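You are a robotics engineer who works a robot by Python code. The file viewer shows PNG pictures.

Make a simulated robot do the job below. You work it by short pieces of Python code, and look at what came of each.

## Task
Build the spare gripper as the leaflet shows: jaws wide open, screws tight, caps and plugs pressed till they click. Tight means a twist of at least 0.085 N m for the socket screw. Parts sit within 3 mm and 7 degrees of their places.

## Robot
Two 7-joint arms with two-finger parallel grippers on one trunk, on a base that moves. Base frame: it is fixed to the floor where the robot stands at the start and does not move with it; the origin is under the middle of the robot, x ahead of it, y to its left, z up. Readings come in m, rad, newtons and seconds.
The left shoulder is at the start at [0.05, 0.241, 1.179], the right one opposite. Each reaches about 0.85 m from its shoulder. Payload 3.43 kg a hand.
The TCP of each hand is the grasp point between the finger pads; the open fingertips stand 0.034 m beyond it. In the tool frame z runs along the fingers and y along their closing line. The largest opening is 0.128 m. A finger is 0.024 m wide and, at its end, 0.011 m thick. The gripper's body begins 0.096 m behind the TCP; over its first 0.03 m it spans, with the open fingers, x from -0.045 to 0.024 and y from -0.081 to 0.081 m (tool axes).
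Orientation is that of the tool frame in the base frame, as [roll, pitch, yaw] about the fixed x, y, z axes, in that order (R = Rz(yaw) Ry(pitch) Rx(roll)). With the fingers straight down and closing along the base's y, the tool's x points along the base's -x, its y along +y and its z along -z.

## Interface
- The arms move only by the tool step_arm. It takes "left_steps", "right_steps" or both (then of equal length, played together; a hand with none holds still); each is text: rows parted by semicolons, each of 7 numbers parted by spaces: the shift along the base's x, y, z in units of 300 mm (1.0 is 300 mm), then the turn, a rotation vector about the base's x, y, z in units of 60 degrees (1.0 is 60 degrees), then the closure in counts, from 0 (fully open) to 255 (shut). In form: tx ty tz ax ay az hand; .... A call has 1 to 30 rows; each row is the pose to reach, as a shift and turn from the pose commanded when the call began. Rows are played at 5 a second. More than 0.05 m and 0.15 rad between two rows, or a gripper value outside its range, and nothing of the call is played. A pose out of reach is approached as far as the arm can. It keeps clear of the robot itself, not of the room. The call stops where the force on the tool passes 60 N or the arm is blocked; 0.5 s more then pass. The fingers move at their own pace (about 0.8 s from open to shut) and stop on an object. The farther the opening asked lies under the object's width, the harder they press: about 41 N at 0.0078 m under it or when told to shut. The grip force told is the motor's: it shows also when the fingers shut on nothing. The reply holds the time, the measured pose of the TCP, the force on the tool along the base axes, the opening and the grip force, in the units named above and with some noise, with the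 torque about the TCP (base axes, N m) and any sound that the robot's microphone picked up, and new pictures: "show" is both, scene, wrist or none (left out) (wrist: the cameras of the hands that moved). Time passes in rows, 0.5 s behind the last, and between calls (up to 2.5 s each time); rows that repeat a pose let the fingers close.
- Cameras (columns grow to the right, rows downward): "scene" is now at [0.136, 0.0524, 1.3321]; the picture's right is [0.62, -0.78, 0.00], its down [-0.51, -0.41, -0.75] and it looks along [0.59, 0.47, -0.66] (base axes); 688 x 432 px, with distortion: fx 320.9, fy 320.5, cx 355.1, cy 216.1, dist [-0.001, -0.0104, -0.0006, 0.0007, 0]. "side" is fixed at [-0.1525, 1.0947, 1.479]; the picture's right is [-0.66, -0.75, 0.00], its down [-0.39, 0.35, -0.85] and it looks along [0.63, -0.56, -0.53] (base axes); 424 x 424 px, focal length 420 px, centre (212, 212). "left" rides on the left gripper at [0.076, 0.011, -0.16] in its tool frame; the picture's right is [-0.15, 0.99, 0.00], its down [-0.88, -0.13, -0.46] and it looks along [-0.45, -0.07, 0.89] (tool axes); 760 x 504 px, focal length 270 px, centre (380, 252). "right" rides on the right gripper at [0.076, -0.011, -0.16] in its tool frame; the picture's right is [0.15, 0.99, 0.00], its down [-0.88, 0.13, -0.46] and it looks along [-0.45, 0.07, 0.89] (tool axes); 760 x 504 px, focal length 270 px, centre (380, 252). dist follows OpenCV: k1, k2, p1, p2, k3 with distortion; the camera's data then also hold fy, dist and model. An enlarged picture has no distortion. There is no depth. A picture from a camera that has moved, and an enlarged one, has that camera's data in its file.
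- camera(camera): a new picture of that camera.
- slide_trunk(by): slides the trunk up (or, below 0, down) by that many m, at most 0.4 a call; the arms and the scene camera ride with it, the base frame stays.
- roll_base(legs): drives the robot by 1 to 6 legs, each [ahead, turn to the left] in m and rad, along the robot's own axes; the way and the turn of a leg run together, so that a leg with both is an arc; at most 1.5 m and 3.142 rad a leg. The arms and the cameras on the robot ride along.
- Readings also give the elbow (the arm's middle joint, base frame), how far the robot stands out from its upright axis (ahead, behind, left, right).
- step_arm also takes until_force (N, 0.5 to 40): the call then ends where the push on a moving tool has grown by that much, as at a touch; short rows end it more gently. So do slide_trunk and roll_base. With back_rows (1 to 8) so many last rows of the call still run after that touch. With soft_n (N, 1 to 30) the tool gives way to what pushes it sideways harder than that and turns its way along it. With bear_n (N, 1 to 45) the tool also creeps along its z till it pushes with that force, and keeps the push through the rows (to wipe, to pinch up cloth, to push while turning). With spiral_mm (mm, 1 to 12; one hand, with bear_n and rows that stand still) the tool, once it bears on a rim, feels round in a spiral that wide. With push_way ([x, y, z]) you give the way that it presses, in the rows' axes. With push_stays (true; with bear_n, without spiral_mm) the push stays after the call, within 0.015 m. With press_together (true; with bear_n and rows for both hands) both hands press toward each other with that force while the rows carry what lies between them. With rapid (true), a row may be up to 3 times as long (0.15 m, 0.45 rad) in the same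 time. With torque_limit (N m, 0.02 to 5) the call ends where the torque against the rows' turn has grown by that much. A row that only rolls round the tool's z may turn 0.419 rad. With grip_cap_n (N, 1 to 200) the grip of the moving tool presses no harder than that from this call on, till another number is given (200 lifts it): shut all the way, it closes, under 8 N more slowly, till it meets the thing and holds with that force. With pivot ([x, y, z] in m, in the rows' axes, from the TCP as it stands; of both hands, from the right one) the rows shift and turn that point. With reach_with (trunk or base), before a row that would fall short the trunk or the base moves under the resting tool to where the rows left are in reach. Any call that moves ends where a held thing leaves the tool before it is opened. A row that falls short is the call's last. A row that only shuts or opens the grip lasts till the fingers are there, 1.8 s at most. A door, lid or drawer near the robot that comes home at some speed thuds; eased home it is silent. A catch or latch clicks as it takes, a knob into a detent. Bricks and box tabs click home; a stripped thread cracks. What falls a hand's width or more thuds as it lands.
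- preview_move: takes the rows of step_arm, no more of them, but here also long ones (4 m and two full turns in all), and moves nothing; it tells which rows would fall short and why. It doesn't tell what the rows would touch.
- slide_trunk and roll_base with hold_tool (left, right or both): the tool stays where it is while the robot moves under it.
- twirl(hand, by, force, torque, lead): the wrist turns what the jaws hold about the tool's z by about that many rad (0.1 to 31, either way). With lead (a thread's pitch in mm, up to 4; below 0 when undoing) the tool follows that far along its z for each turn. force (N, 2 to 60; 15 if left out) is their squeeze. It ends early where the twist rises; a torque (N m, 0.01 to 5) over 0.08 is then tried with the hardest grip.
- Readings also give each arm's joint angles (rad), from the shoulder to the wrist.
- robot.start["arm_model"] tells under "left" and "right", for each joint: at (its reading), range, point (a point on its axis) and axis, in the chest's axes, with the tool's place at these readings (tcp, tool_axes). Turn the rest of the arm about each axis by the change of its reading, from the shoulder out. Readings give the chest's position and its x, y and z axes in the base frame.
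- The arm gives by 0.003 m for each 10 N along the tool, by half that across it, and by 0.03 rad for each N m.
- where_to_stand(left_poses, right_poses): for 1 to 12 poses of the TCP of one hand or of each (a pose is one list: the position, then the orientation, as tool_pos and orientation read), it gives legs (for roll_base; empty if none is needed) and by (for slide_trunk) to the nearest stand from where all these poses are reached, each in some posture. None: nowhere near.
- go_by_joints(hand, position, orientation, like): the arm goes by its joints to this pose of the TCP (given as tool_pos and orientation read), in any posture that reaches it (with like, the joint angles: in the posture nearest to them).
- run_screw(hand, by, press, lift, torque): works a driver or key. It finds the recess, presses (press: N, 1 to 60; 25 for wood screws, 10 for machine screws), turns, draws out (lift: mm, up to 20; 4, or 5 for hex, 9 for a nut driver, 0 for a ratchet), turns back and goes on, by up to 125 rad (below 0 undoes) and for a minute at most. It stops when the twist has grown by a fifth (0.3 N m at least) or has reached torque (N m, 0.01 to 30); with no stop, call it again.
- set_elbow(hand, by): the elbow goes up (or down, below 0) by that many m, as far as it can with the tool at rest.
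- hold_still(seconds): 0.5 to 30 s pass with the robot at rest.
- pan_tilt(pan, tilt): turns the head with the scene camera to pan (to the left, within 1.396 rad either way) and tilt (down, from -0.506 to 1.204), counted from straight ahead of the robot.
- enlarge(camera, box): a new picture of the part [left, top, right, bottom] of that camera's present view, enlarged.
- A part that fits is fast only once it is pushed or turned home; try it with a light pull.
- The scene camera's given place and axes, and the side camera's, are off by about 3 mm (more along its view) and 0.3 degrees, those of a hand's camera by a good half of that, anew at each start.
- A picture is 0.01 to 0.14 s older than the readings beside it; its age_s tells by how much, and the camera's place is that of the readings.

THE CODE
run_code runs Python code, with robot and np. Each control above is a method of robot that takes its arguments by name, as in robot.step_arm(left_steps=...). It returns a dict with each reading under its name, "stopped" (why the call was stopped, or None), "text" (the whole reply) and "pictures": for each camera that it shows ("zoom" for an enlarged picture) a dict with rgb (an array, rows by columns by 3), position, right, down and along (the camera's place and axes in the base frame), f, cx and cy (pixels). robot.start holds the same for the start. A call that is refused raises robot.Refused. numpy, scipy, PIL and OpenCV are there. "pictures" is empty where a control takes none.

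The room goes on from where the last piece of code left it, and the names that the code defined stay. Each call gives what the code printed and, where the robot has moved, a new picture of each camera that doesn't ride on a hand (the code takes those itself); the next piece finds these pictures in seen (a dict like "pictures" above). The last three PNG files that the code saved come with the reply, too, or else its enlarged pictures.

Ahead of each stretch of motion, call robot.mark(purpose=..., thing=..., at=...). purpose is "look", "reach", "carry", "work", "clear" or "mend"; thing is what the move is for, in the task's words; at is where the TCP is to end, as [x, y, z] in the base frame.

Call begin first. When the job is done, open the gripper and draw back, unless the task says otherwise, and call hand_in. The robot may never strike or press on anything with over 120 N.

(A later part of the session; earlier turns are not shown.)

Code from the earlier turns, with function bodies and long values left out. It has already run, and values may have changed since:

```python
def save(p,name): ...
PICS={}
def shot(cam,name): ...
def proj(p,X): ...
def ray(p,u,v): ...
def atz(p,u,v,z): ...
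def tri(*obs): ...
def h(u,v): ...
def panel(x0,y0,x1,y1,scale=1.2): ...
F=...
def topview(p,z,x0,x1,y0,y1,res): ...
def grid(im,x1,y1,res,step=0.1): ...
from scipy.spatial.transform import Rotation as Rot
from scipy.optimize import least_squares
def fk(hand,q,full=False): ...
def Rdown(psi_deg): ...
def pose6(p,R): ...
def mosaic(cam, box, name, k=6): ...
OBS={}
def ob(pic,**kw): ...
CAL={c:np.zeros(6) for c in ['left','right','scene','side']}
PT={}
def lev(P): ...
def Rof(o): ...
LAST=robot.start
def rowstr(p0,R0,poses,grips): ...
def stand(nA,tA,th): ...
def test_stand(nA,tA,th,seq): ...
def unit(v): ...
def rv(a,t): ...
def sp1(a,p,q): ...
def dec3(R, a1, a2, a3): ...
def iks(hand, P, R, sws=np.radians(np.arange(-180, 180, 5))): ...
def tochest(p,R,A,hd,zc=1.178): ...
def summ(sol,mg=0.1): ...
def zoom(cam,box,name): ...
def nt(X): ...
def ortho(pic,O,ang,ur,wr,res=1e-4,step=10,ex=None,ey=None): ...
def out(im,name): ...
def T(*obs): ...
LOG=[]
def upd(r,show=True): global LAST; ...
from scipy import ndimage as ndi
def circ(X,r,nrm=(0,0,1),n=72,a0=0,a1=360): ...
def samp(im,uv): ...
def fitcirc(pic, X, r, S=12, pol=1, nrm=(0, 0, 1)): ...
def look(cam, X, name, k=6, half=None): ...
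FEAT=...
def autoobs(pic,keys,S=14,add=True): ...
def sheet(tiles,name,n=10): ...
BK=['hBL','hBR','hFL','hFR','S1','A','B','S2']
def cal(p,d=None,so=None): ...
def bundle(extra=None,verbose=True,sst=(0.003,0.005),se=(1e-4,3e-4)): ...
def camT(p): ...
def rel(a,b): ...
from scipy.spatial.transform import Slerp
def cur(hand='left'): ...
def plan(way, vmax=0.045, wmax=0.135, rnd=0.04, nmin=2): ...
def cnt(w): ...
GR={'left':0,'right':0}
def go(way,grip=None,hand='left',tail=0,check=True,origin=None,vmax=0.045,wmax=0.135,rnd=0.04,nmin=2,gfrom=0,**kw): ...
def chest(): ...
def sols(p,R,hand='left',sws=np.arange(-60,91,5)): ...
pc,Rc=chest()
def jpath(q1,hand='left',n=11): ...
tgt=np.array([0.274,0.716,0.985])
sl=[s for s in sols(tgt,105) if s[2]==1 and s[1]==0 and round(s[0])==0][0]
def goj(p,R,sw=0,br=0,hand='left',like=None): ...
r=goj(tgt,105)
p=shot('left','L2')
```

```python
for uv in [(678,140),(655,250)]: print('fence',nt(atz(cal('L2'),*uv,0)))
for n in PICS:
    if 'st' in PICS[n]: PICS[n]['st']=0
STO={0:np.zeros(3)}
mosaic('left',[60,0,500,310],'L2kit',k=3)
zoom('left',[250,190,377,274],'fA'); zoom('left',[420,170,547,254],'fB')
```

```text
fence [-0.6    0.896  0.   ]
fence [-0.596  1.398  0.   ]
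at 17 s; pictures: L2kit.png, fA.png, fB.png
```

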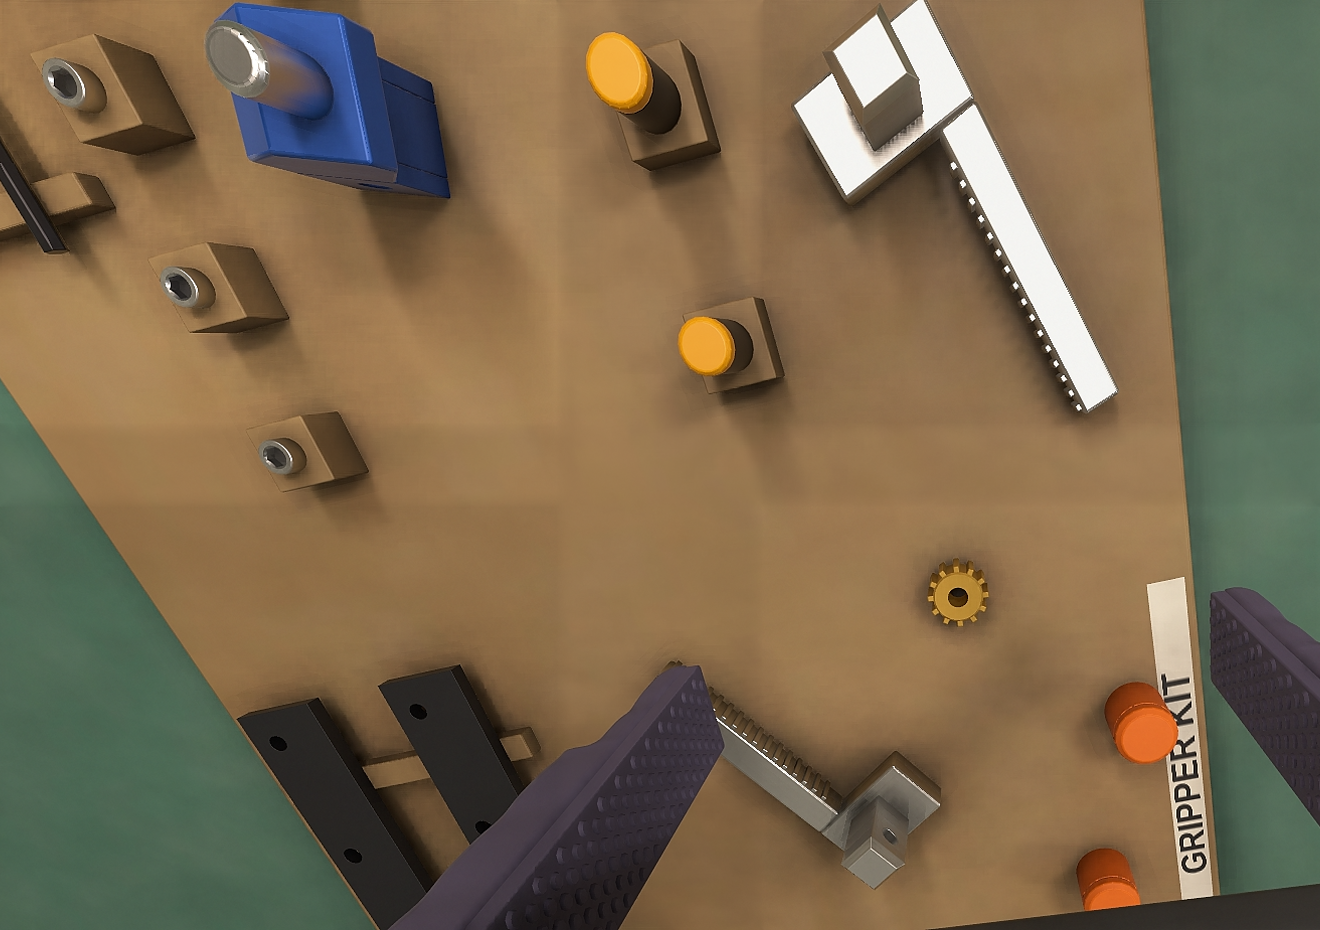

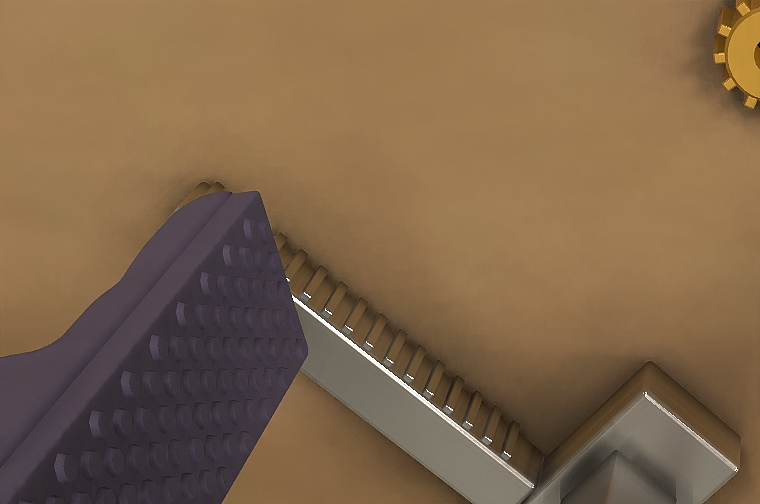

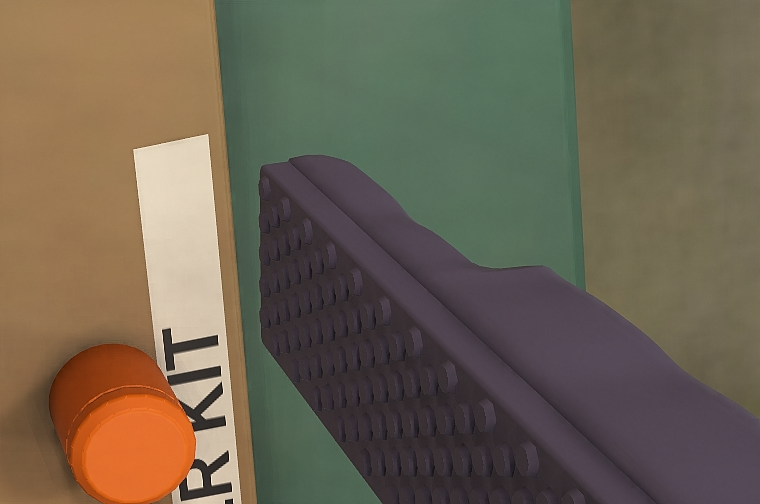

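```python
ob('L2kit',pinion=(958,597),sens1=(706,346),sens2=(615,70),scr1=(275,457),scr2=(178,287),scr3=(61,82),blue1=(231,57),sn1=(418,712),sf1=(278,744),sf2=(353,856),or1=(1146,734))
tl=autoobs('L2kit',['pinion','sn1','sf1','sf2'])
def bundle(extra=None,verbose=True,se=(0.8e-3,1.2e-3)):
    names=sorted({k for _,k in OBS}); names=[k for k in names if sum(1 for o in OBS if o[1]==k)>1]
    pics=sorted({p for p,k in OBS if k in names}); cams=list(CAL)
    key=lambda p:(PICS[p]['cam'],)+tuple(np.round(PICS[p]['position'],4))+tuple(np.round(PICS[p]['along'],3))
    grp=sorted({key(p) for p in pics}); gi={p:grp.index(key(p)) for p in pics}
    X0=np.array([PT[k] if k in PT else tri(*[(cal(p),*uv) for (p,kk),uv in OBS.items() if kk==k])[0] for k in names])
    idx={k:i for i,k in enumerate(names)}
    by={p:([idx[k] for (pp,k) in OBS if pp==p and k in idx],np.array([uv for (pp,k),uv in OBS.items() if pp==p and k in idx],float)) for p in pics}
    n2=24+6*len(grp)
    def res(x,det=False):
        D={c:x[6*i:6*i+6] for i,c in enumerate(cams)}; E=x[24:n2].reshape(-1,6); X=x[n2:].reshape(-1,3); r=[];dd={}
        for p in pics:
            ii,uv=by[p]; q=cal(p,D[PICS[p]['cam']]+E[gi[p]]); e=(np.atleast_2d(proj(q,X[ii]))-uv); dd[p]=e; r.append(e.ravel()/PICS[p].get('sig',0.7))
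        r.append((E/np.array([se[0]]*3+[se[1]]*3)).ravel())
        for c in cams:
            s=1 if c in('scene','side') else 0.6
            r.append(D[c]/(s*np.array([.003,.003,.005,.005,.005,.005])))
        if extra: r.append(np.ravel(extra({k:X[i] for k,i in idx.items()})))
        return dd if det else np.concatenate(r)
    x0=np.concatenate([CAL[c] for c in cams]+[np.zeros(6*len(grp)),X0.ravel()])
    s=least_squares(res,x0,x_scale=1e-3,loss='soft_l1',f_scale=2)
    cov=np.sqrt(np.diag(np.linalg.inv(s.jac.T@s.jac))); print('cost',s.cost)
    for i,c in enumerate(cams):
        CAL[c]=s.x[6*i:6*i+6]
        if verbose: print(c,(CAL[c]*1000).round(2),'+-',(cov[6*i:6*i+6]*1000).round(2))
    for k,i in idx.items(): PT[k]=s.x[n2:].reshape(-1,3)[i]
    for p in PICS:
        if 'cam' in PICS[p] and key(p) in grp: g=grp.index(key(p)); PICS[p]['E']=s.x[24+6*g:30+6*g]
    for p,e in res(s.x,True).items():
        if verbose: print(p,'rms %.2f max %.2f'%(np.sqrt((e**2).mean()),abs(e).max()),(PICS[p]['E']*1000).round(2))
def lev(P):
    r=[]
    for g in [['sn1','sn2','sn3','sn4','sf1','sf2','sf3','sf4'],['scr1','scr2','scr3','scr4'],['dBL','dBR','dFL','dFR'],['hBL','hBR','hFL','hFR'],['S1','A','B','S2'],['or1','or2'],['blue1','blue2'],['sens1','sens2'],['fit1','fit2'],['gr1','gr2']]:
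        z=np.array([P[k][2] for k in g if k in P]); r+=list((z-z.mean())/1e-4)
    for a,b,L in [('sn1','sn4',.156),('sf1','sf4',.156),('S1','S2',.126),('dFL','dFR',.156),('dBL','dBR',.156)]: r.append((np.linalg.norm(P[a]-P[b])-L)/2e-4)
    return r
bundle(lev)
print({k:PT[k].round(4).tolist() for k in ['pinion','pin','hFL','A','sn1','scr1','red']})
al=unit([-0.076,-0.011,0.149]); rt=unit([-0.011,0.076,0]); NOM=dict(position=np.array([0.076,0.011,-0.16]),right=rt,down=np.cross(al,rt),along=al,cam='left')
def intool(pic,d=None):
    p=PICS[pic] if isinstance(pic,str) else pic
    q={k:p[k] for k in ['rgb','f','cx','cy']}; q.update(NOM); return cal(q,CAL['left'] if d is None else d)
for d in [np.zeros(6),CAL['left']]:
    print([ (atz(intool(n,d),*uv,0.034)*1000).round(1) for n,uv in [('fA',(259,192)),('fA',(307,352)),('fB',(261,167)),('fB',(261,340))]])
R=cur()[1]; p=PICS['L2']; print(R.T@(p['position']-cur()[0]),R.T@p['right'],R.T@p['along'],al)
pc,Rc=chest(); print(pc+Rc@fk('left',LAST['left_joint angles'])[0])
```

```text
L2kit pinion [958.1 597.6] [0.4 6.9] sc 1.04 r 3.34 
L2kit sn1 [418.3 711.7] [4.8 4.5] sc 0.90 r 2.94 
L2kit sf1 [278.4 743.5] [6.2 3.7] sc 0.91 r 2.96 
L2kit sf2 [353.  855.8] [5.1 2.1] sc 0.89 r 3.29 
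cost 58.11926702589071
left [ 0.9  -0.17 -0.04  0.68  0.82  0.72] +- [0.7  0.98 1.61 1.36 1.18 1.56]
right [ 0.69  0.6  -2.7  -1.54 -0.52  2.74] +- [1.07 1.21 1.87 1.67 1.51 1.76]
scene [-1.32  1.17 -0.13  1.86 -1.98 -3.31] +- [1.12 1.54 1.55 1.74 1.66 1.45]
side [ 1.77  3.8  -4.93 -2.12  0.03  4.09] +- [1.57 1.96 1.62 1.66 1.92 1.79]
H1body rms 0.18 max 0.31 [ 0.29  0.13 -0.21 -0.06  0.81 -0.08]
H1kit rms 0.71 max 2.61 [ 0.29  0.13 -0.21 -0.06  0.81 -0.08]
L0kit rms 0.41 max 1.26 [ 0.69  0.56  0.11  0.82  0.89 -0.04]
L1kit rms 0.19 max 0.45 [-0.49 -0.38  0.29  0.52 -0.62  0.07]
L2kit rms 0.49 max 0.93 [ 0.01 -0.2  -0.41 -1.35 -0.11  0.08]
R0kit rms 0.56 max 2.06 [ 0.14  0.12 -0.18 -0.24 -0.08  0.4 ]
S0kit rms 0.36 max 1.17 [ 0.12  0.23 -0.11 -0.12  0.    0.22]
h_body rms 0.31 max 1.09 [-0.38 -0.05  0.21  0.17 -0.94 -0.1 ]
h_kit0 rms 0.63 max 1.18 [-0.38 -0.05  0.21  0.17 -0.94 -0.1 ]
s_body rms 0.50 max 1.59 [ 0.12  0.23 -0.11 -0.12  0.    0.22]
{'pinion': [0.2735, 0.7173, 0.8813], 'pin': [0.7049, 0.0919, 0.933], 'hFL': [0.6637, 0.0928, 0.9254], 'A': [0.644, 0.0667, 0.9012], 'sn1': [0.4598, 0.7799, 0.8828], 'scr1': [0.4805, 0.6951, 0.8913], 'red': [0.6, 0.5347, 0.882]}
[array([ 12.1, -65.3,  34. ]), array([-10.9, -65.5,  34. ]), array([12.5, 63.8, 34. ]), array([-10.5,  63.7,  34. ])]
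[array([ 12.3, -64.1,  34. ]), array([-10.7, -64.3,  34. ]), array([12.6, 64.9, 34. ]), array([-10.3,  64.8,  34. ])]
[ 0.0743  0.0116 -0.1622] [-0.1486  0.9889  0.0007] [-0.4504 -0.0683  0.8902] [-0.4534 -0.0656  0.8889]
[0.2744 0.7158 0.9836]
at 17 s; pictures: none, as the robot has not moved
```

```python
VOFF=np.array([-0.0009,-0.00033,0.0])
def camtool():
    q=cal(dict(NOM),CAL['left']); return q['position']+VOFF,np.stack([q['right'],q['down'],q['along']],1)
def toolof(pic):
    p=cal(pic); Rw=np.stack([p['right'],p['down'],p['along']],1); c,Rt=camtool(); R=Rw@Rt.T
    return p['position']-R@c,R
def intool(pic):
    p=PICS[pic] if isinstance(pic,str) else pic
    c,Rt=camtool(); q={k:p[k] for k in ['rgb','f','cx','cy']}; q.update(position=c,right=Rt[:,0],down=Rt[:,1],along=Rt[:,2],cam='left',caled=True); return q
def samestate(n,ref): PICS[n]['E']=PICS[ref]['E']
look('left',PT['pinion'],'L2pin'); samestate('L2pin','L2kit')
print(toolof('L2kit'))
im=ortho('L2pin',PT['pinion'],0,(-15,15),(-15,15),res=0.5e-4,step=5); out(im,'o1')
p=cal('L2pin'); a=np.radians(np.arange(360)); 
for rr in [0.0092,0.0098]:
    v=samp(p['rgb'].astype(np.float32),proj(p,PT['pinion']+rr*np.stack([np.cos(a),np.sin(a),0*a],1))); s=v[:,0]-v[:,2]
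    print(rr,np.degrees(np.angle((s*np.exp(12j*a)).sum()))/12%30)
look('left',[[0.272,0.795,0.881],[0.38,0.762,0.881],[0.30,0.83,0.881],[0.295,0.8,0.915]],'L2rB'); samestate('L2rB','L2kit')
look('left',[[0.2337,0.648,0.881],[0.30,0.566,0.881],[0.335,0.59,0.881],[0.31,0.58,0.915]],'L2rA'); samestate('L2rA','L2kit')
out(im,'o1')
```

```text
(array([0.2736, 0.7171, 0.9863]), array([[ 0.2535, -0.9673,  0.0015],
       [-0.9673, -0.2535, -0.0012],
       [ 0.0016, -0.0011, -1.    ]]))
0.0092 10.723295601538679
0.0098 10.855487009973062
at 17 s; pictures: L2rB.png, L2rA.png, o1.png
```

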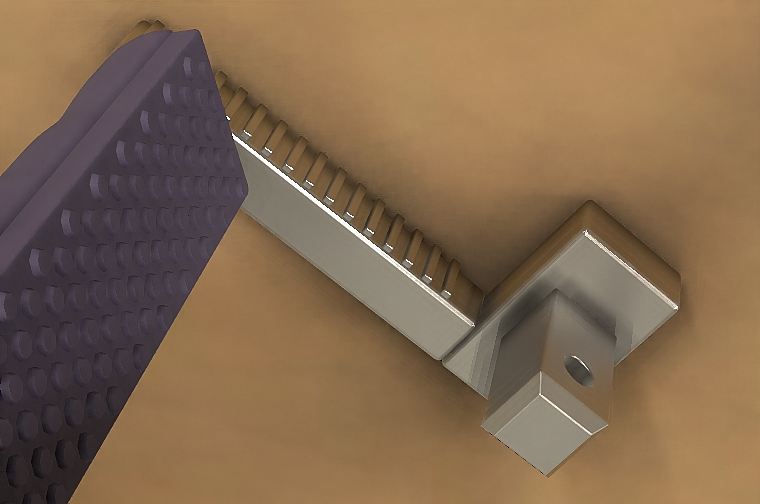

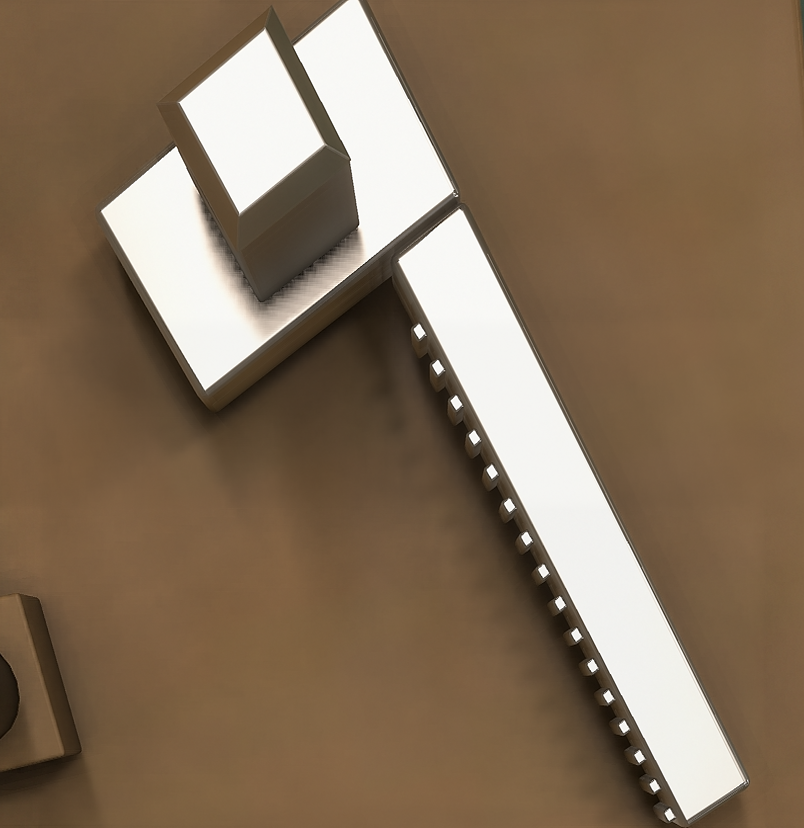

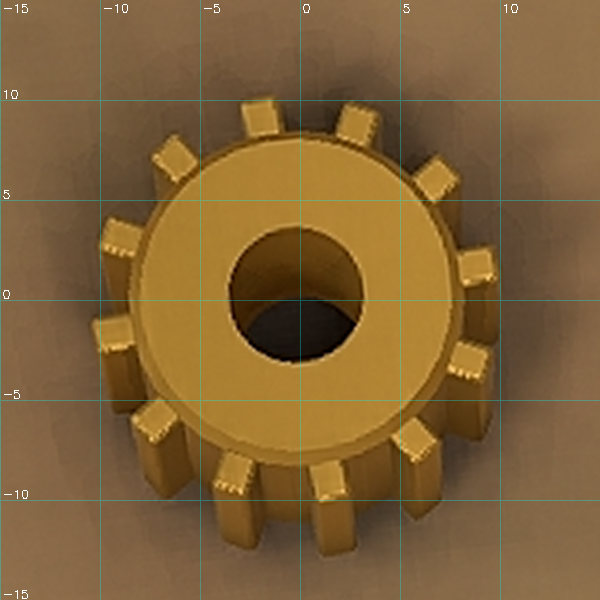

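```python
OFF=cur()[0]-toolof('L2kit')[0]; print(OFF)
r=go([(np.array([0.2735,0.7173,0.9053])+OFF,116)],grip=cnt(0.042),vmax=0.025)
print(r['chest position'])
p=look('left',PT['pinion'],'a1')
uv=fitcirc('a1',PT['pinion'],0.00335,25)
print(uv[:4]); print('pinion in tool',atz(intool('a1'),*uv[0],0.024)*1000, toolof('a1')[0])
zoom('side',[176,275,246,345],'a2')
```

```text
[ 0.0005  0.     -0.0024]
t 18.0 stop: None | L [0.2722 0.7167 0.9047] psi -244.06 z [ 0.001  0.001 -1.   ] F [0.7, 1.3, -0.5] T [0.01, -0.05, -0.01] w 0.0419 g 0.1 q [1.635, 1.208, -1.77, 1.702, -1.566, 1.429, -1.009]
    left joints allow a turn about the tool's z of : [1.92, -4.014]
[0.0056, 0.1746, 1.1771]
(array([393.9626, 246.4253]), array([12.2865, -5.9956]), np.float64(0.77210533618927), np.float64(0.003376390407584712))
pinion in tool [-0.3581 -0.7745 24.    ] [0.2717 0.7155 0.9055]
at 18 s; pictures: scene, side, a1.png, a2.png
```

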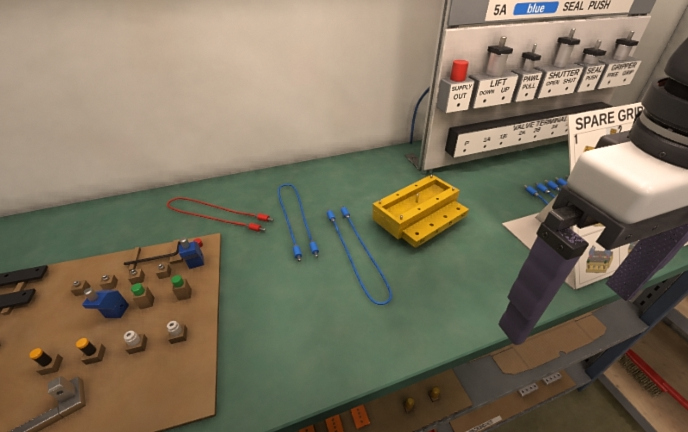

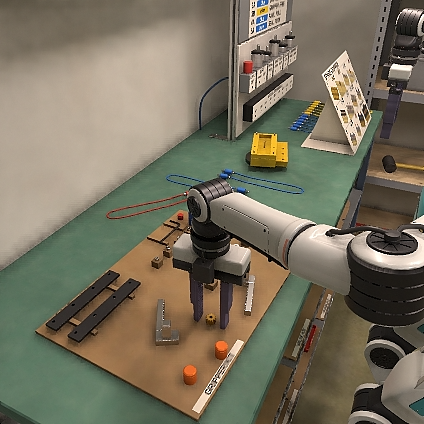

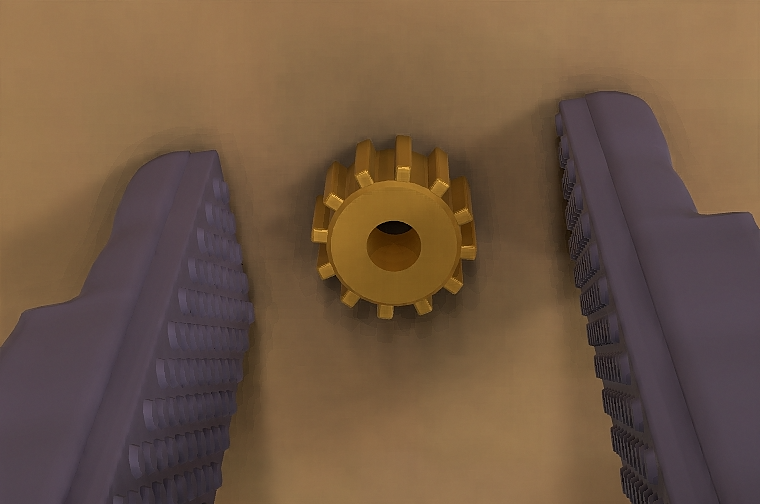

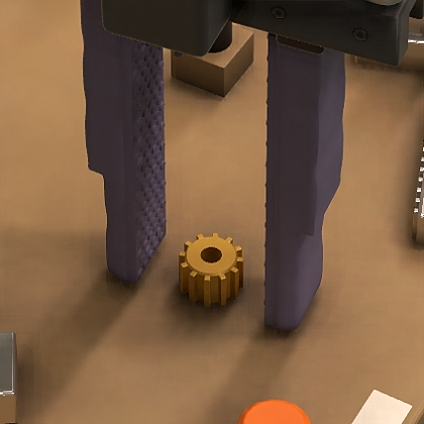

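```python
def grip(c,n=1,hand='left',**kw):
    r=robot.step_arm(**{hand+'_steps':'; '.join(['0 0 0 0 0 0 %d'%c]*n)},**kw); GR[hand]=c; return upd(r)
def heading(): Rc=chest()[1]; return np.degrees(np.arctan2(Rc[1,0],Rc[0,0]))
def before_turn(p,R,hd):
    # pose now that a turn on the spot to heading hd carries to (p,R)
    c=chest()[0]*[1,1,0]; Rz=rv([0,0,1.],np.radians(heading()-hd)); R=Rdown(R) if np.isscalar(R) else R
    return c+Rz@(np.array(p)-c),Rz@R
def turn(hd):
    r=upd(robot.roll_base(legs=[[0,float(np.radians(hd-heading()))]])); print('heading',heading(),nt(chest()[0])); return r
r=grip(255)
look('left',PT['pinion'],'a1'); uv=fitcirc('a1',PT['pinion'],0.00335,30); print(uv[:4],'pinion in tool',atz(intool('a1'),*uv[0],0.024)*1000)
p1,R1=before_turn([0.695,0.10,1.01],47,-50); print(p1,summ(sols(p1,R1)))
```

```text
t 19.0 stop: None | L [0.2721 0.7168 0.9047] psi -244.06 z [ 0.001  0.001 -1.   ] F [-0.1, -0.8, -0.2] T [0.01, 0.02, 0.0] w 0.0152 g 40.8 q [1.635, 1.21, -1.77, 1.702, -1.566, 1.429, -1.011]
    left_mean force : [-0.26, 0.18, -0.14]
    right_mean force : [-0.1, 0.2, 0.04]
    left joints allow a turn about the tool's z of : [1.92, -4.014]
(array([400.318 , 244.6387]), array([18.5487, -6.8141]), np.float64(0.7319462299346924), np.float64(0.0033788508751246326)) pinion in tool [-0.2361  0.0336 24.    ]
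[0.2909 0.8067 1.01  ]  s0w1:[-20,25] s0w0:[-20,25] s1w1:[15,55] s1w0:[15,55]
at 19 s; pictures: scene, side, a1.png
```

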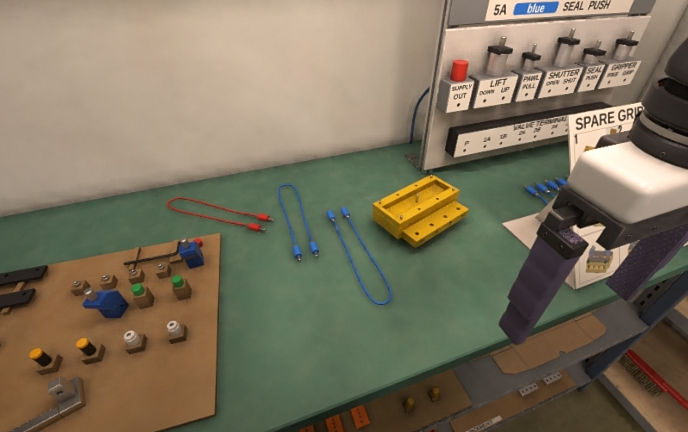

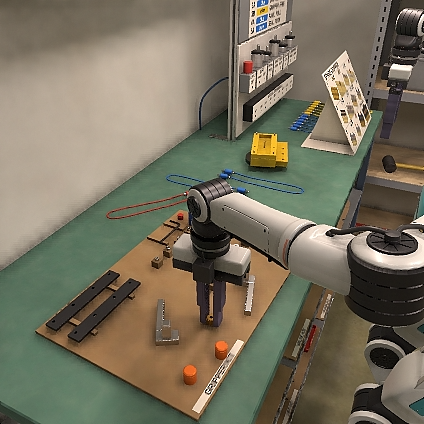

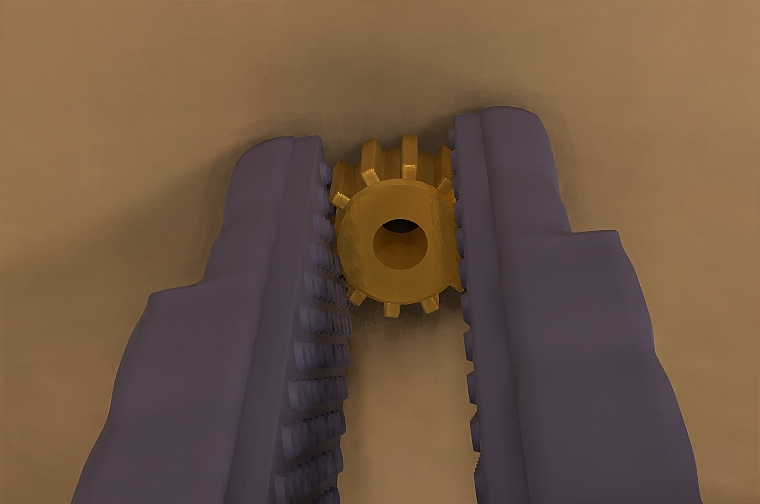

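```python
robot.mark(purpose='carry',thing='pinion',at=[0.705,0.092,0.949])
p0=cur()[0]
r=go([(p0+[0,0,0.07],None),(p1,R1)])
r=turn(-50)
r=upd(robot.pan_tilt(pan=0.8,tilt=0.68),False)
p=shot('left','L3'); p['cam']='left'
```

```text
t 20.6 stop: None | L [0.2922 0.8084 1.0094] psi -241.42 z [-0.002 -0.002 -1.   ] F [0.3, 0.3, -0.7] T [-0.04, 0.02, -0.01] w 0.0152 g 41.3 q [1.833, 1.094, -1.742, 1.258, -1.475, 1.67, -1.295]
    left joints allow a turn about the tool's z of : [1.571, -4.189]
t 24.2 stop: None | L [0.6942 0.0805 1.0091] psi 45.18 z [-0.002  0.    -1.   ] F [-0.2, 0.7, -0.5] T [-0.01, -0.02, 0.0] w 0.0152 g 41.1 q [1.831, 1.096, -1.74, 1.26, -1.477, 1.667, -1.292]
heading -51.61042752767205 [0.072 0.159 1.177]
at 26 s; pictures: scene, side, L3.png
```

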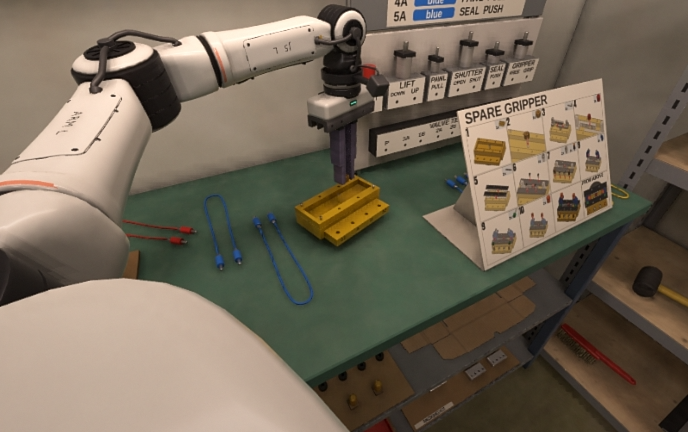

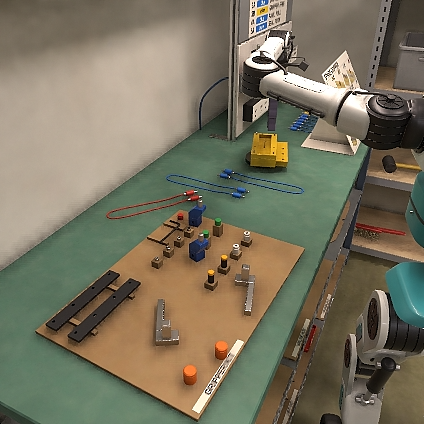

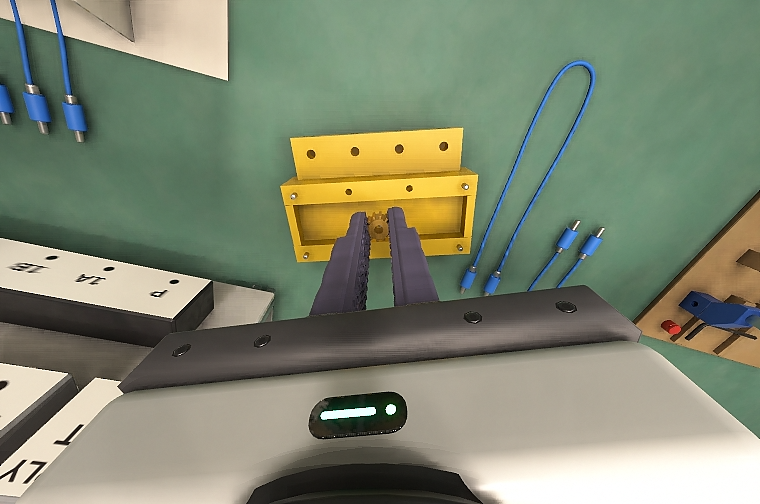

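```python
look('left',[PT[k] for k in BK+['dBL','dBR','dFL','dFR']],'L3body')
look('scene',[PT[k] for k in BK+['dBL','dBR','dFL','dFR']],'H3body')
look('scene',cur()[0]+[0,0,0.1],'H3hand',k=2.3)
tl=autoobs('L3body',['S1','A','B','S2','hFL','hFR'],S=25)+autoobs('H3body',BK,S=20)
sheet(tl,'sheet'); save(PICS['L3body'],'L3body.png'); save(PICS['H3hand'],'H3hand.png')
```

```text
L3body S1 [976.6  62.3] [ 4.7 -1.4] sc 0.88 r 4.24 
L3body A [709.3  78.3] [ 6.9 -0.8] sc 0.91 r 4.24 
L3body B [443.9  94.1] [ 8.8 -0.3] sc 0.89 r 4.25 
L3body S2 [180.4 109.8] [ 9.5 -0.5] sc 0.87 r 4.23 
L3body hFL [770.3 315.2] [ 4.6 -1.1] sc 0.88 r 3.09 
L3body hFR [406.4 335.6] [ 7.7 -1.3] sc 0.90 r 3.09 
H3body hBL [172.8 189. ] [-3.5 -0. ] sc 0.79 r 2.97 
H3body hBR [285.1 128.1] [-3.1 -0.2] sc 0.80 r 2.97 
H3body hFL [289.7 261.6] [-3.6 -0.3] sc 0.88 r 2.97 
H3body hFR [401.9 194.6] [-3.7 -0.2] sc 0.89 r 3.00 
H3body S1 [281.4 404. ] [-3.6 -0.3] sc 0.86 r 4.14 
H3body A [369.6 346.7] [-3.8 -0.3] sc 0.86 r 4.15 
H3body B [451.9 293.1] [-3.8 -0.4] sc 0.86 r 4.14 
H3body S2 [528.7 243. ] [-3.5 -0.5] sc 0.87 r 4.12
at 26 s; pictures: sheet.png, L3body.png, H3hand.png
```

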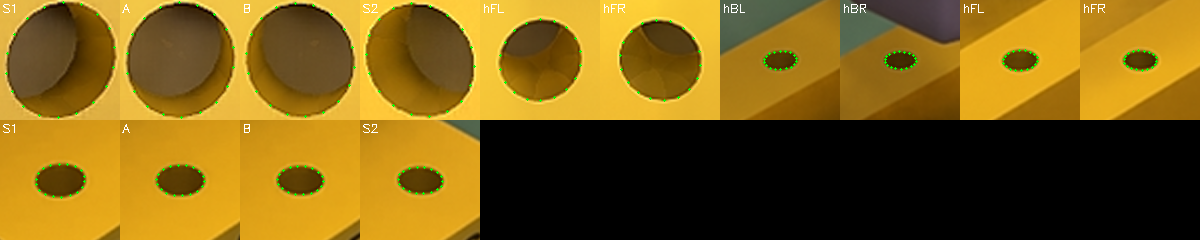

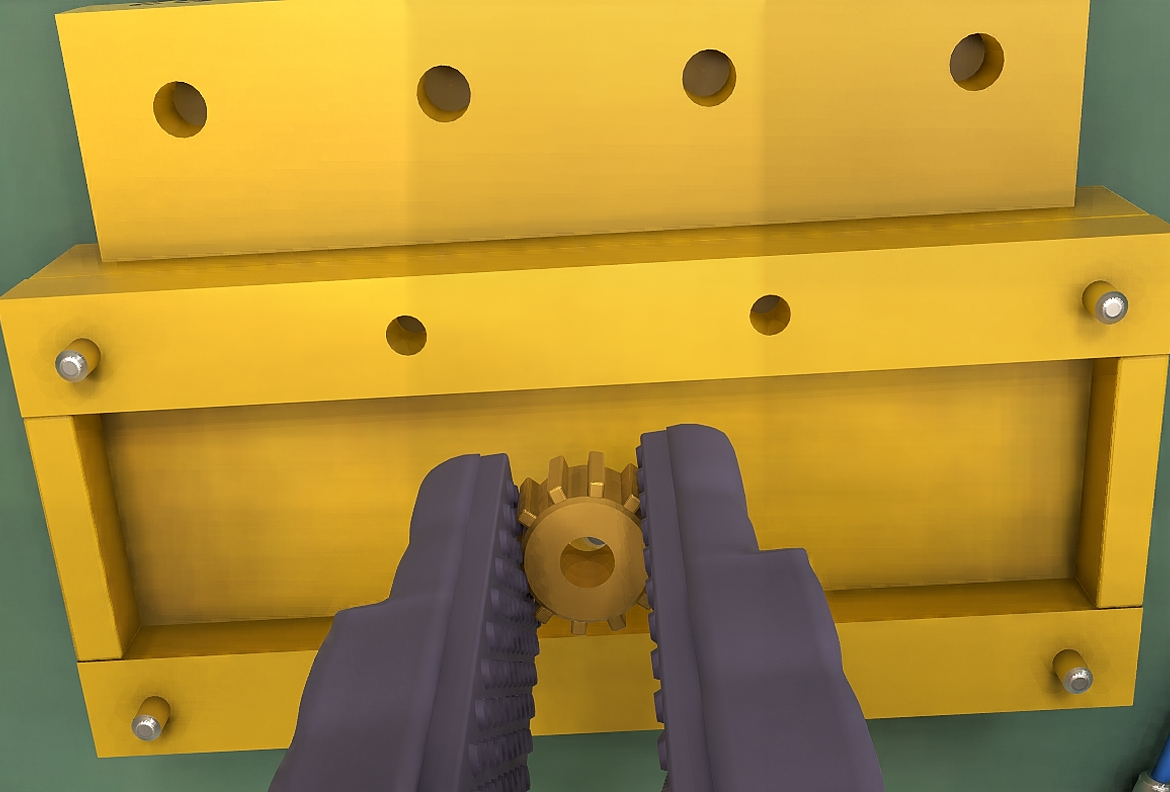

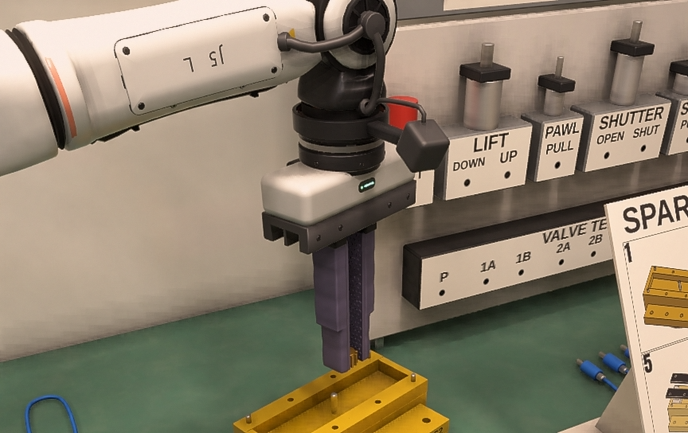

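```python
ob('L3body',dFR=(70.5,367.5),dFL=(1113.5,309.5),dBR=(146.5,727.5),dBL=(1079.5,683.5))
PICS['h_body']['cam']='scene'
tl=autoobs('h_body',BK,S=5)
for k in ['dFR','dFL','dBR','dBL','pin']:
    u,v=F[k][0]; OBS[('h_body',k)]=(u+0.5,v-1); u,v=F[k][1]; OBS[('s_body',k)]=(u+0.5,v-1)
bundle(lev)
ctr=sum(PT[k] for k in ['hBL','hBR','hFL','hFR'])/4
d=(PT['S2']-PT['S1'])+(PT['dFR']-PT['dFL'])+(PT['dBR']-PT['dBL']); angU=np.degrees(np.arctan2(d[1],d[0])); RB=rv([0,0,1.],np.radians(angU)); print(ctr,angU)
for k in BK+['dFR','dFL','dBR','dBL','pin','cFL','cFR','cBL']: print(k,(RB.T@(PT[k]-ctr)*1000).round(2))
print(toolof('L3body'),cur()[0])
out(ortho('L3body',ctr,angU,(-100,100),(-75,48),res=1.5e-4),'o2')
```

```text
h_body hBL [240.1 100. ] [0.2 0.1] sc 0.91 r 2.98 
h_body hBR [375.6  98.1] [ 0.4 -0.1] sc 0.89 r 2.99 
h_body hFL [301. 203.] [0.3 0. ] sc 0.93 r 3.03 
h_body hFR [446.9 200.7] [ 0.2 -0.2] sc 0.93 r 2.99 
h_body S1 [221.6 309.5] [0.4 0.3] sc 0.89 r 4.14 
h_body A [332.8 307.6] [ 0.1 -0.1] sc 0.88 r 4.14 
h_body B [443.8 305.8] [-0.  -0.3] sc 0.87 r 4.14 
h_body S2 [554.5 304.1] [ 0.5 -0.2] sc 0.87 r 4.12 
cost 66.67228768145611
left [ 0.77  0.02 -0.22  0.57  0.9   0.1 ] +- [0.69 0.96 1.58 1.32 1.12 1.29]
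right [ 0.72  0.65 -2.3  -1.6  -0.28  2.63] +- [1.03 1.18 1.82 1.65 1.47 1.61]
scene [-1.07  1.66  0.57  2.28 -2.27 -3.02] +- [1.   1.5  1.42 1.59 1.44 1.25]
side [ 1.78  3.14 -5.26 -2.98 -0.24  3.71] +- [1.45 1.91 1.6  1.61 1.66 1.72]
H1body rms 0.12 max 0.29 [ 0.1   0.07 -0.23 -0.15  0.39 -0.03]
H1kit rms 0.73 max 2.61 [ 0.1   0.07 -0.23 -0.15  0.39 -0.03]
H3body rms 0.11 max 0.21 [ 0.38  0.16 -0.03 -0.08  0.45  0.07]
L0kit rms 0.41 max 1.18 [0.84 0.5  0.3  0.94 0.86 0.29]
L1kit rms 0.20 max 0.42 [-0.4  -0.5   0.47  0.73 -0.47  0.26]
L2kit rms 0.50 max 0.96 [ 0.05 -0.38 -0.07 -1.46  0.03  0.25]
L3body rms 0.22 max 0.45 [-0.26  0.38 -0.76 -0.23 -0.24 -0.82]
R0kit rms 0.58 max 2.11 [ 0.14  0.13 -0.15 -0.25 -0.04  0.39]
S0kit rms 0.38 max 1.15 [ 0.12  0.2  -0.12 -0.16 -0.01  0.2 ]
h_body rms 0.42 max 1.19 [-0.57 -0.12  0.28  0.36 -1.04 -0.21]
h_kit0 rms 0.66 max 1.16 [-0.57 -0.12  0.28  0.36 -1.04 -0.21]
s_body rms 0.56 max 1.62 [ 0.12  0.2  -0.12 -0.16 -0.01  0.2 ]
[0.7055 0.0917 0.925 ] -50.03912632203637
hBL [-28.01  31.05  -0.  ]
hBR [28.06 31.01 -0.  ]
hFL [-28.03 -31.07  -0.01]
hFR [ 27.98 -31.     0.01]
S1 [-62.93 -63.04 -24.01]
A [-20.95 -62.99 -24.01]
B [ 21.04 -62.98 -23.99]
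S2 [ 63.05 -62.93 -23.97]
dFR [ 77.96 -30.85   7.47]
dFL [-78.19 -31.     7.43]
dBR [77.65 30.89  7.46]
dBL [-78.28  31.15   7.42]
pin [-0.95 -0.15  8.24]
cFL [-90.57 -40.77   0.8 ]
cFR [ 88.93 -40.7    0.95]
cBL [-90.25  39.84   0.9 ]
(array([0.6922, 0.0797, 1.0119]), array([[-0.7062, -0.708 , -0.0036],
       [-0.708 ,  0.7063, -0.0009],
       [ 0.0031,  0.0019, -1.    ]])) [0.6939 0.08   1.0091]
at 26 s; pictures: o2.png
```

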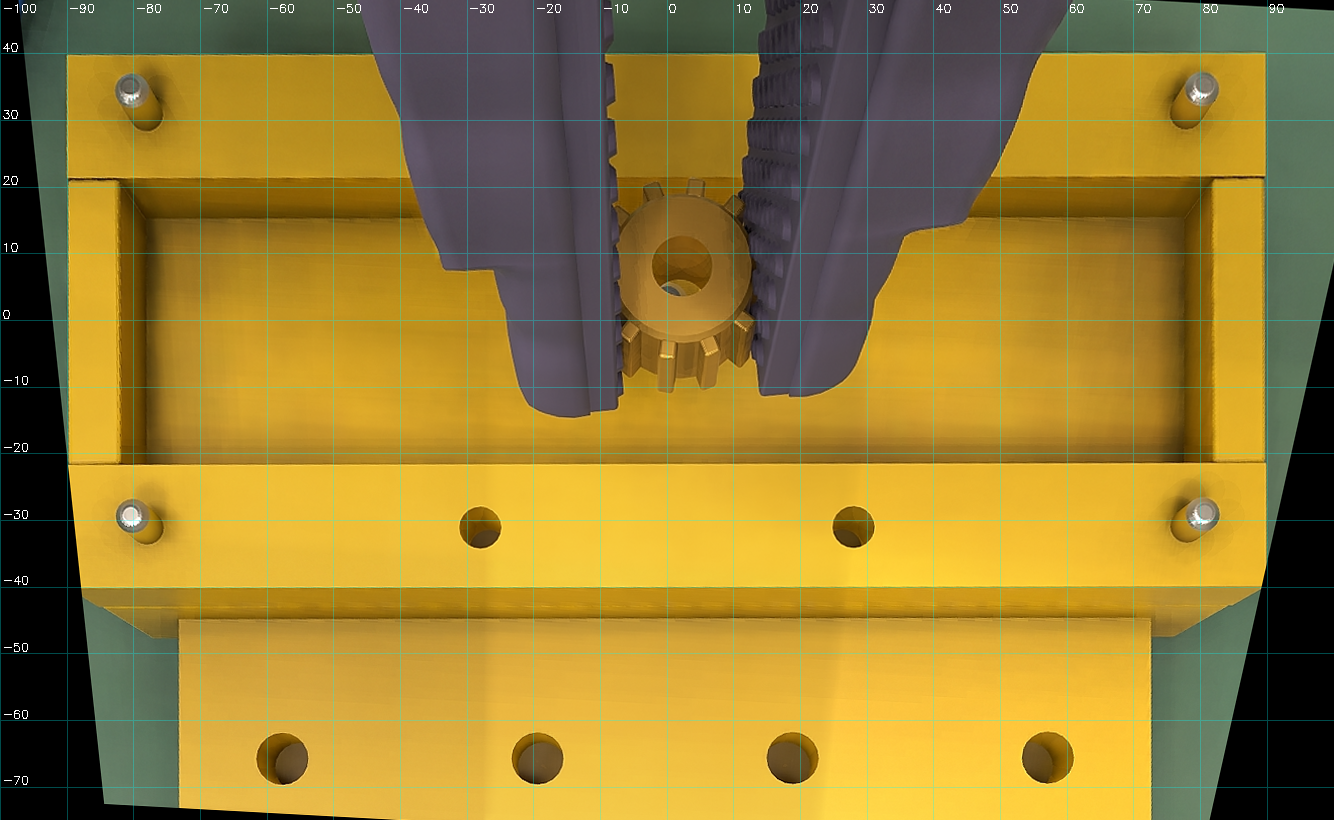

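```python
BC=ctr.copy()
def Bp(u,w,z): return BC+RB@np.array([u,w,z])/1000
def inB(X): return RB.T@(np.asarray(X)-BC)*1000
BM={'hBL':(-28,31,0),'hBR':(28,31,0),'hFL':(-28,-31,0),'hFR':(28,-31,0),'S1':(-63,-63,-24),'A':(-21,-63,-24),'B':(21,-63,-24),'S2':(63,-63,-24),'dBL':(-78,31,7.5),'dBR':(78,31,7.5),'dFL':(-78,-31,7.5),'dFR':(78,-31,7.5)}
for k,v in BM.items(): PT[k]=Bp(*v)
for k in ['S1','A','B','S2']: FEAT[k]=(0.0042,1)
for k in ['sn1','sn4','sf1','sf4']: FEAT[k]=(0.00295,1)
for k in ['sn2','sn3','sf2','sf3']: FEAT[k]=(0.0033,1)
for n in ['L2pin','L2rA','L2rB']: samestate(n,'L2kit')
a1,e=T(('L2rA',747,783),('S0kit',1326,698),('L0kit',479,385)); print(a1,e)
a2,e=T(('L1kit',366,187),('S0kit',1351,484),('L0kit',136,680)); print(a2,e)
angA=np.degrees(np.arctan2(*(a1-a2)[1::-1])); print(angA)
out(np.vstack([ortho(p,[a2[0],a2[1],0.8813],angA,(-10,115),(-48,8),step=5) for p in ['L2rA','L1kit']]),'o1')
pT=intool('L3body'); uv=fitcirc(pT,np.array([0,0,0.024]),0.00335,12); print(uv[:4]); print(atz(pT,*uv[0],0.024)*1000)
out(ortho(pT,[0,0,0.024],0,(-15,15),(-15,15),res=0.5e-4,step=5),'o2')
look('scene',cur()[0]+[0,0,-0.04],'a2')
for r_ in LOG: 
    pc=np.array(r_['chest position']); Rc=np.array(r_['chest axes']).T; print(r_['t'],r_['left_tool_pos'],pc+Rc@fk('left',r_['left_joint angles'])[0])
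```

```text
[0.2329 0.6495 0.8808] [0.4, 0.5, 0.3]
[0.2996 0.5667 0.8813] [0.2, 0.6, 0.6]
128.9027636450562
(array([587.3571, 562.5169]), array([-0.4856,  3.2833]), np.float64(0.5855617523193359), np.float64(0.00336203422788895))
[-0.4213 -0.1218 24.    ]
9.9 [0.1233, 0.5285, 1.207] [0.1226 0.5297 1.2071]
12.4 [0.1236, 0.5283, 1.2071] [0.1242 0.528  1.2059]
16.7 [0.2741, 0.7171, 0.9839] [0.2744 0.7158 0.9836]
18.0 [0.2722, 0.7167, 0.9047] [0.2735 0.7146 0.9034]
19.0 [0.2721, 0.7168, 0.9047] [0.2728 0.7151 0.9034]
20.6 [0.2922, 0.8084, 1.0094] [0.2928 0.8071 1.0099]
24.2 [0.6942, 0.0805, 1.0091] [0.6942 0.0791 1.0093]
26.0 [0.6939, 0.08, 1.0091] [0.6935 0.0784 1.0095]
at 26 s; pictures: o1.png, o2.png, a2.png
```

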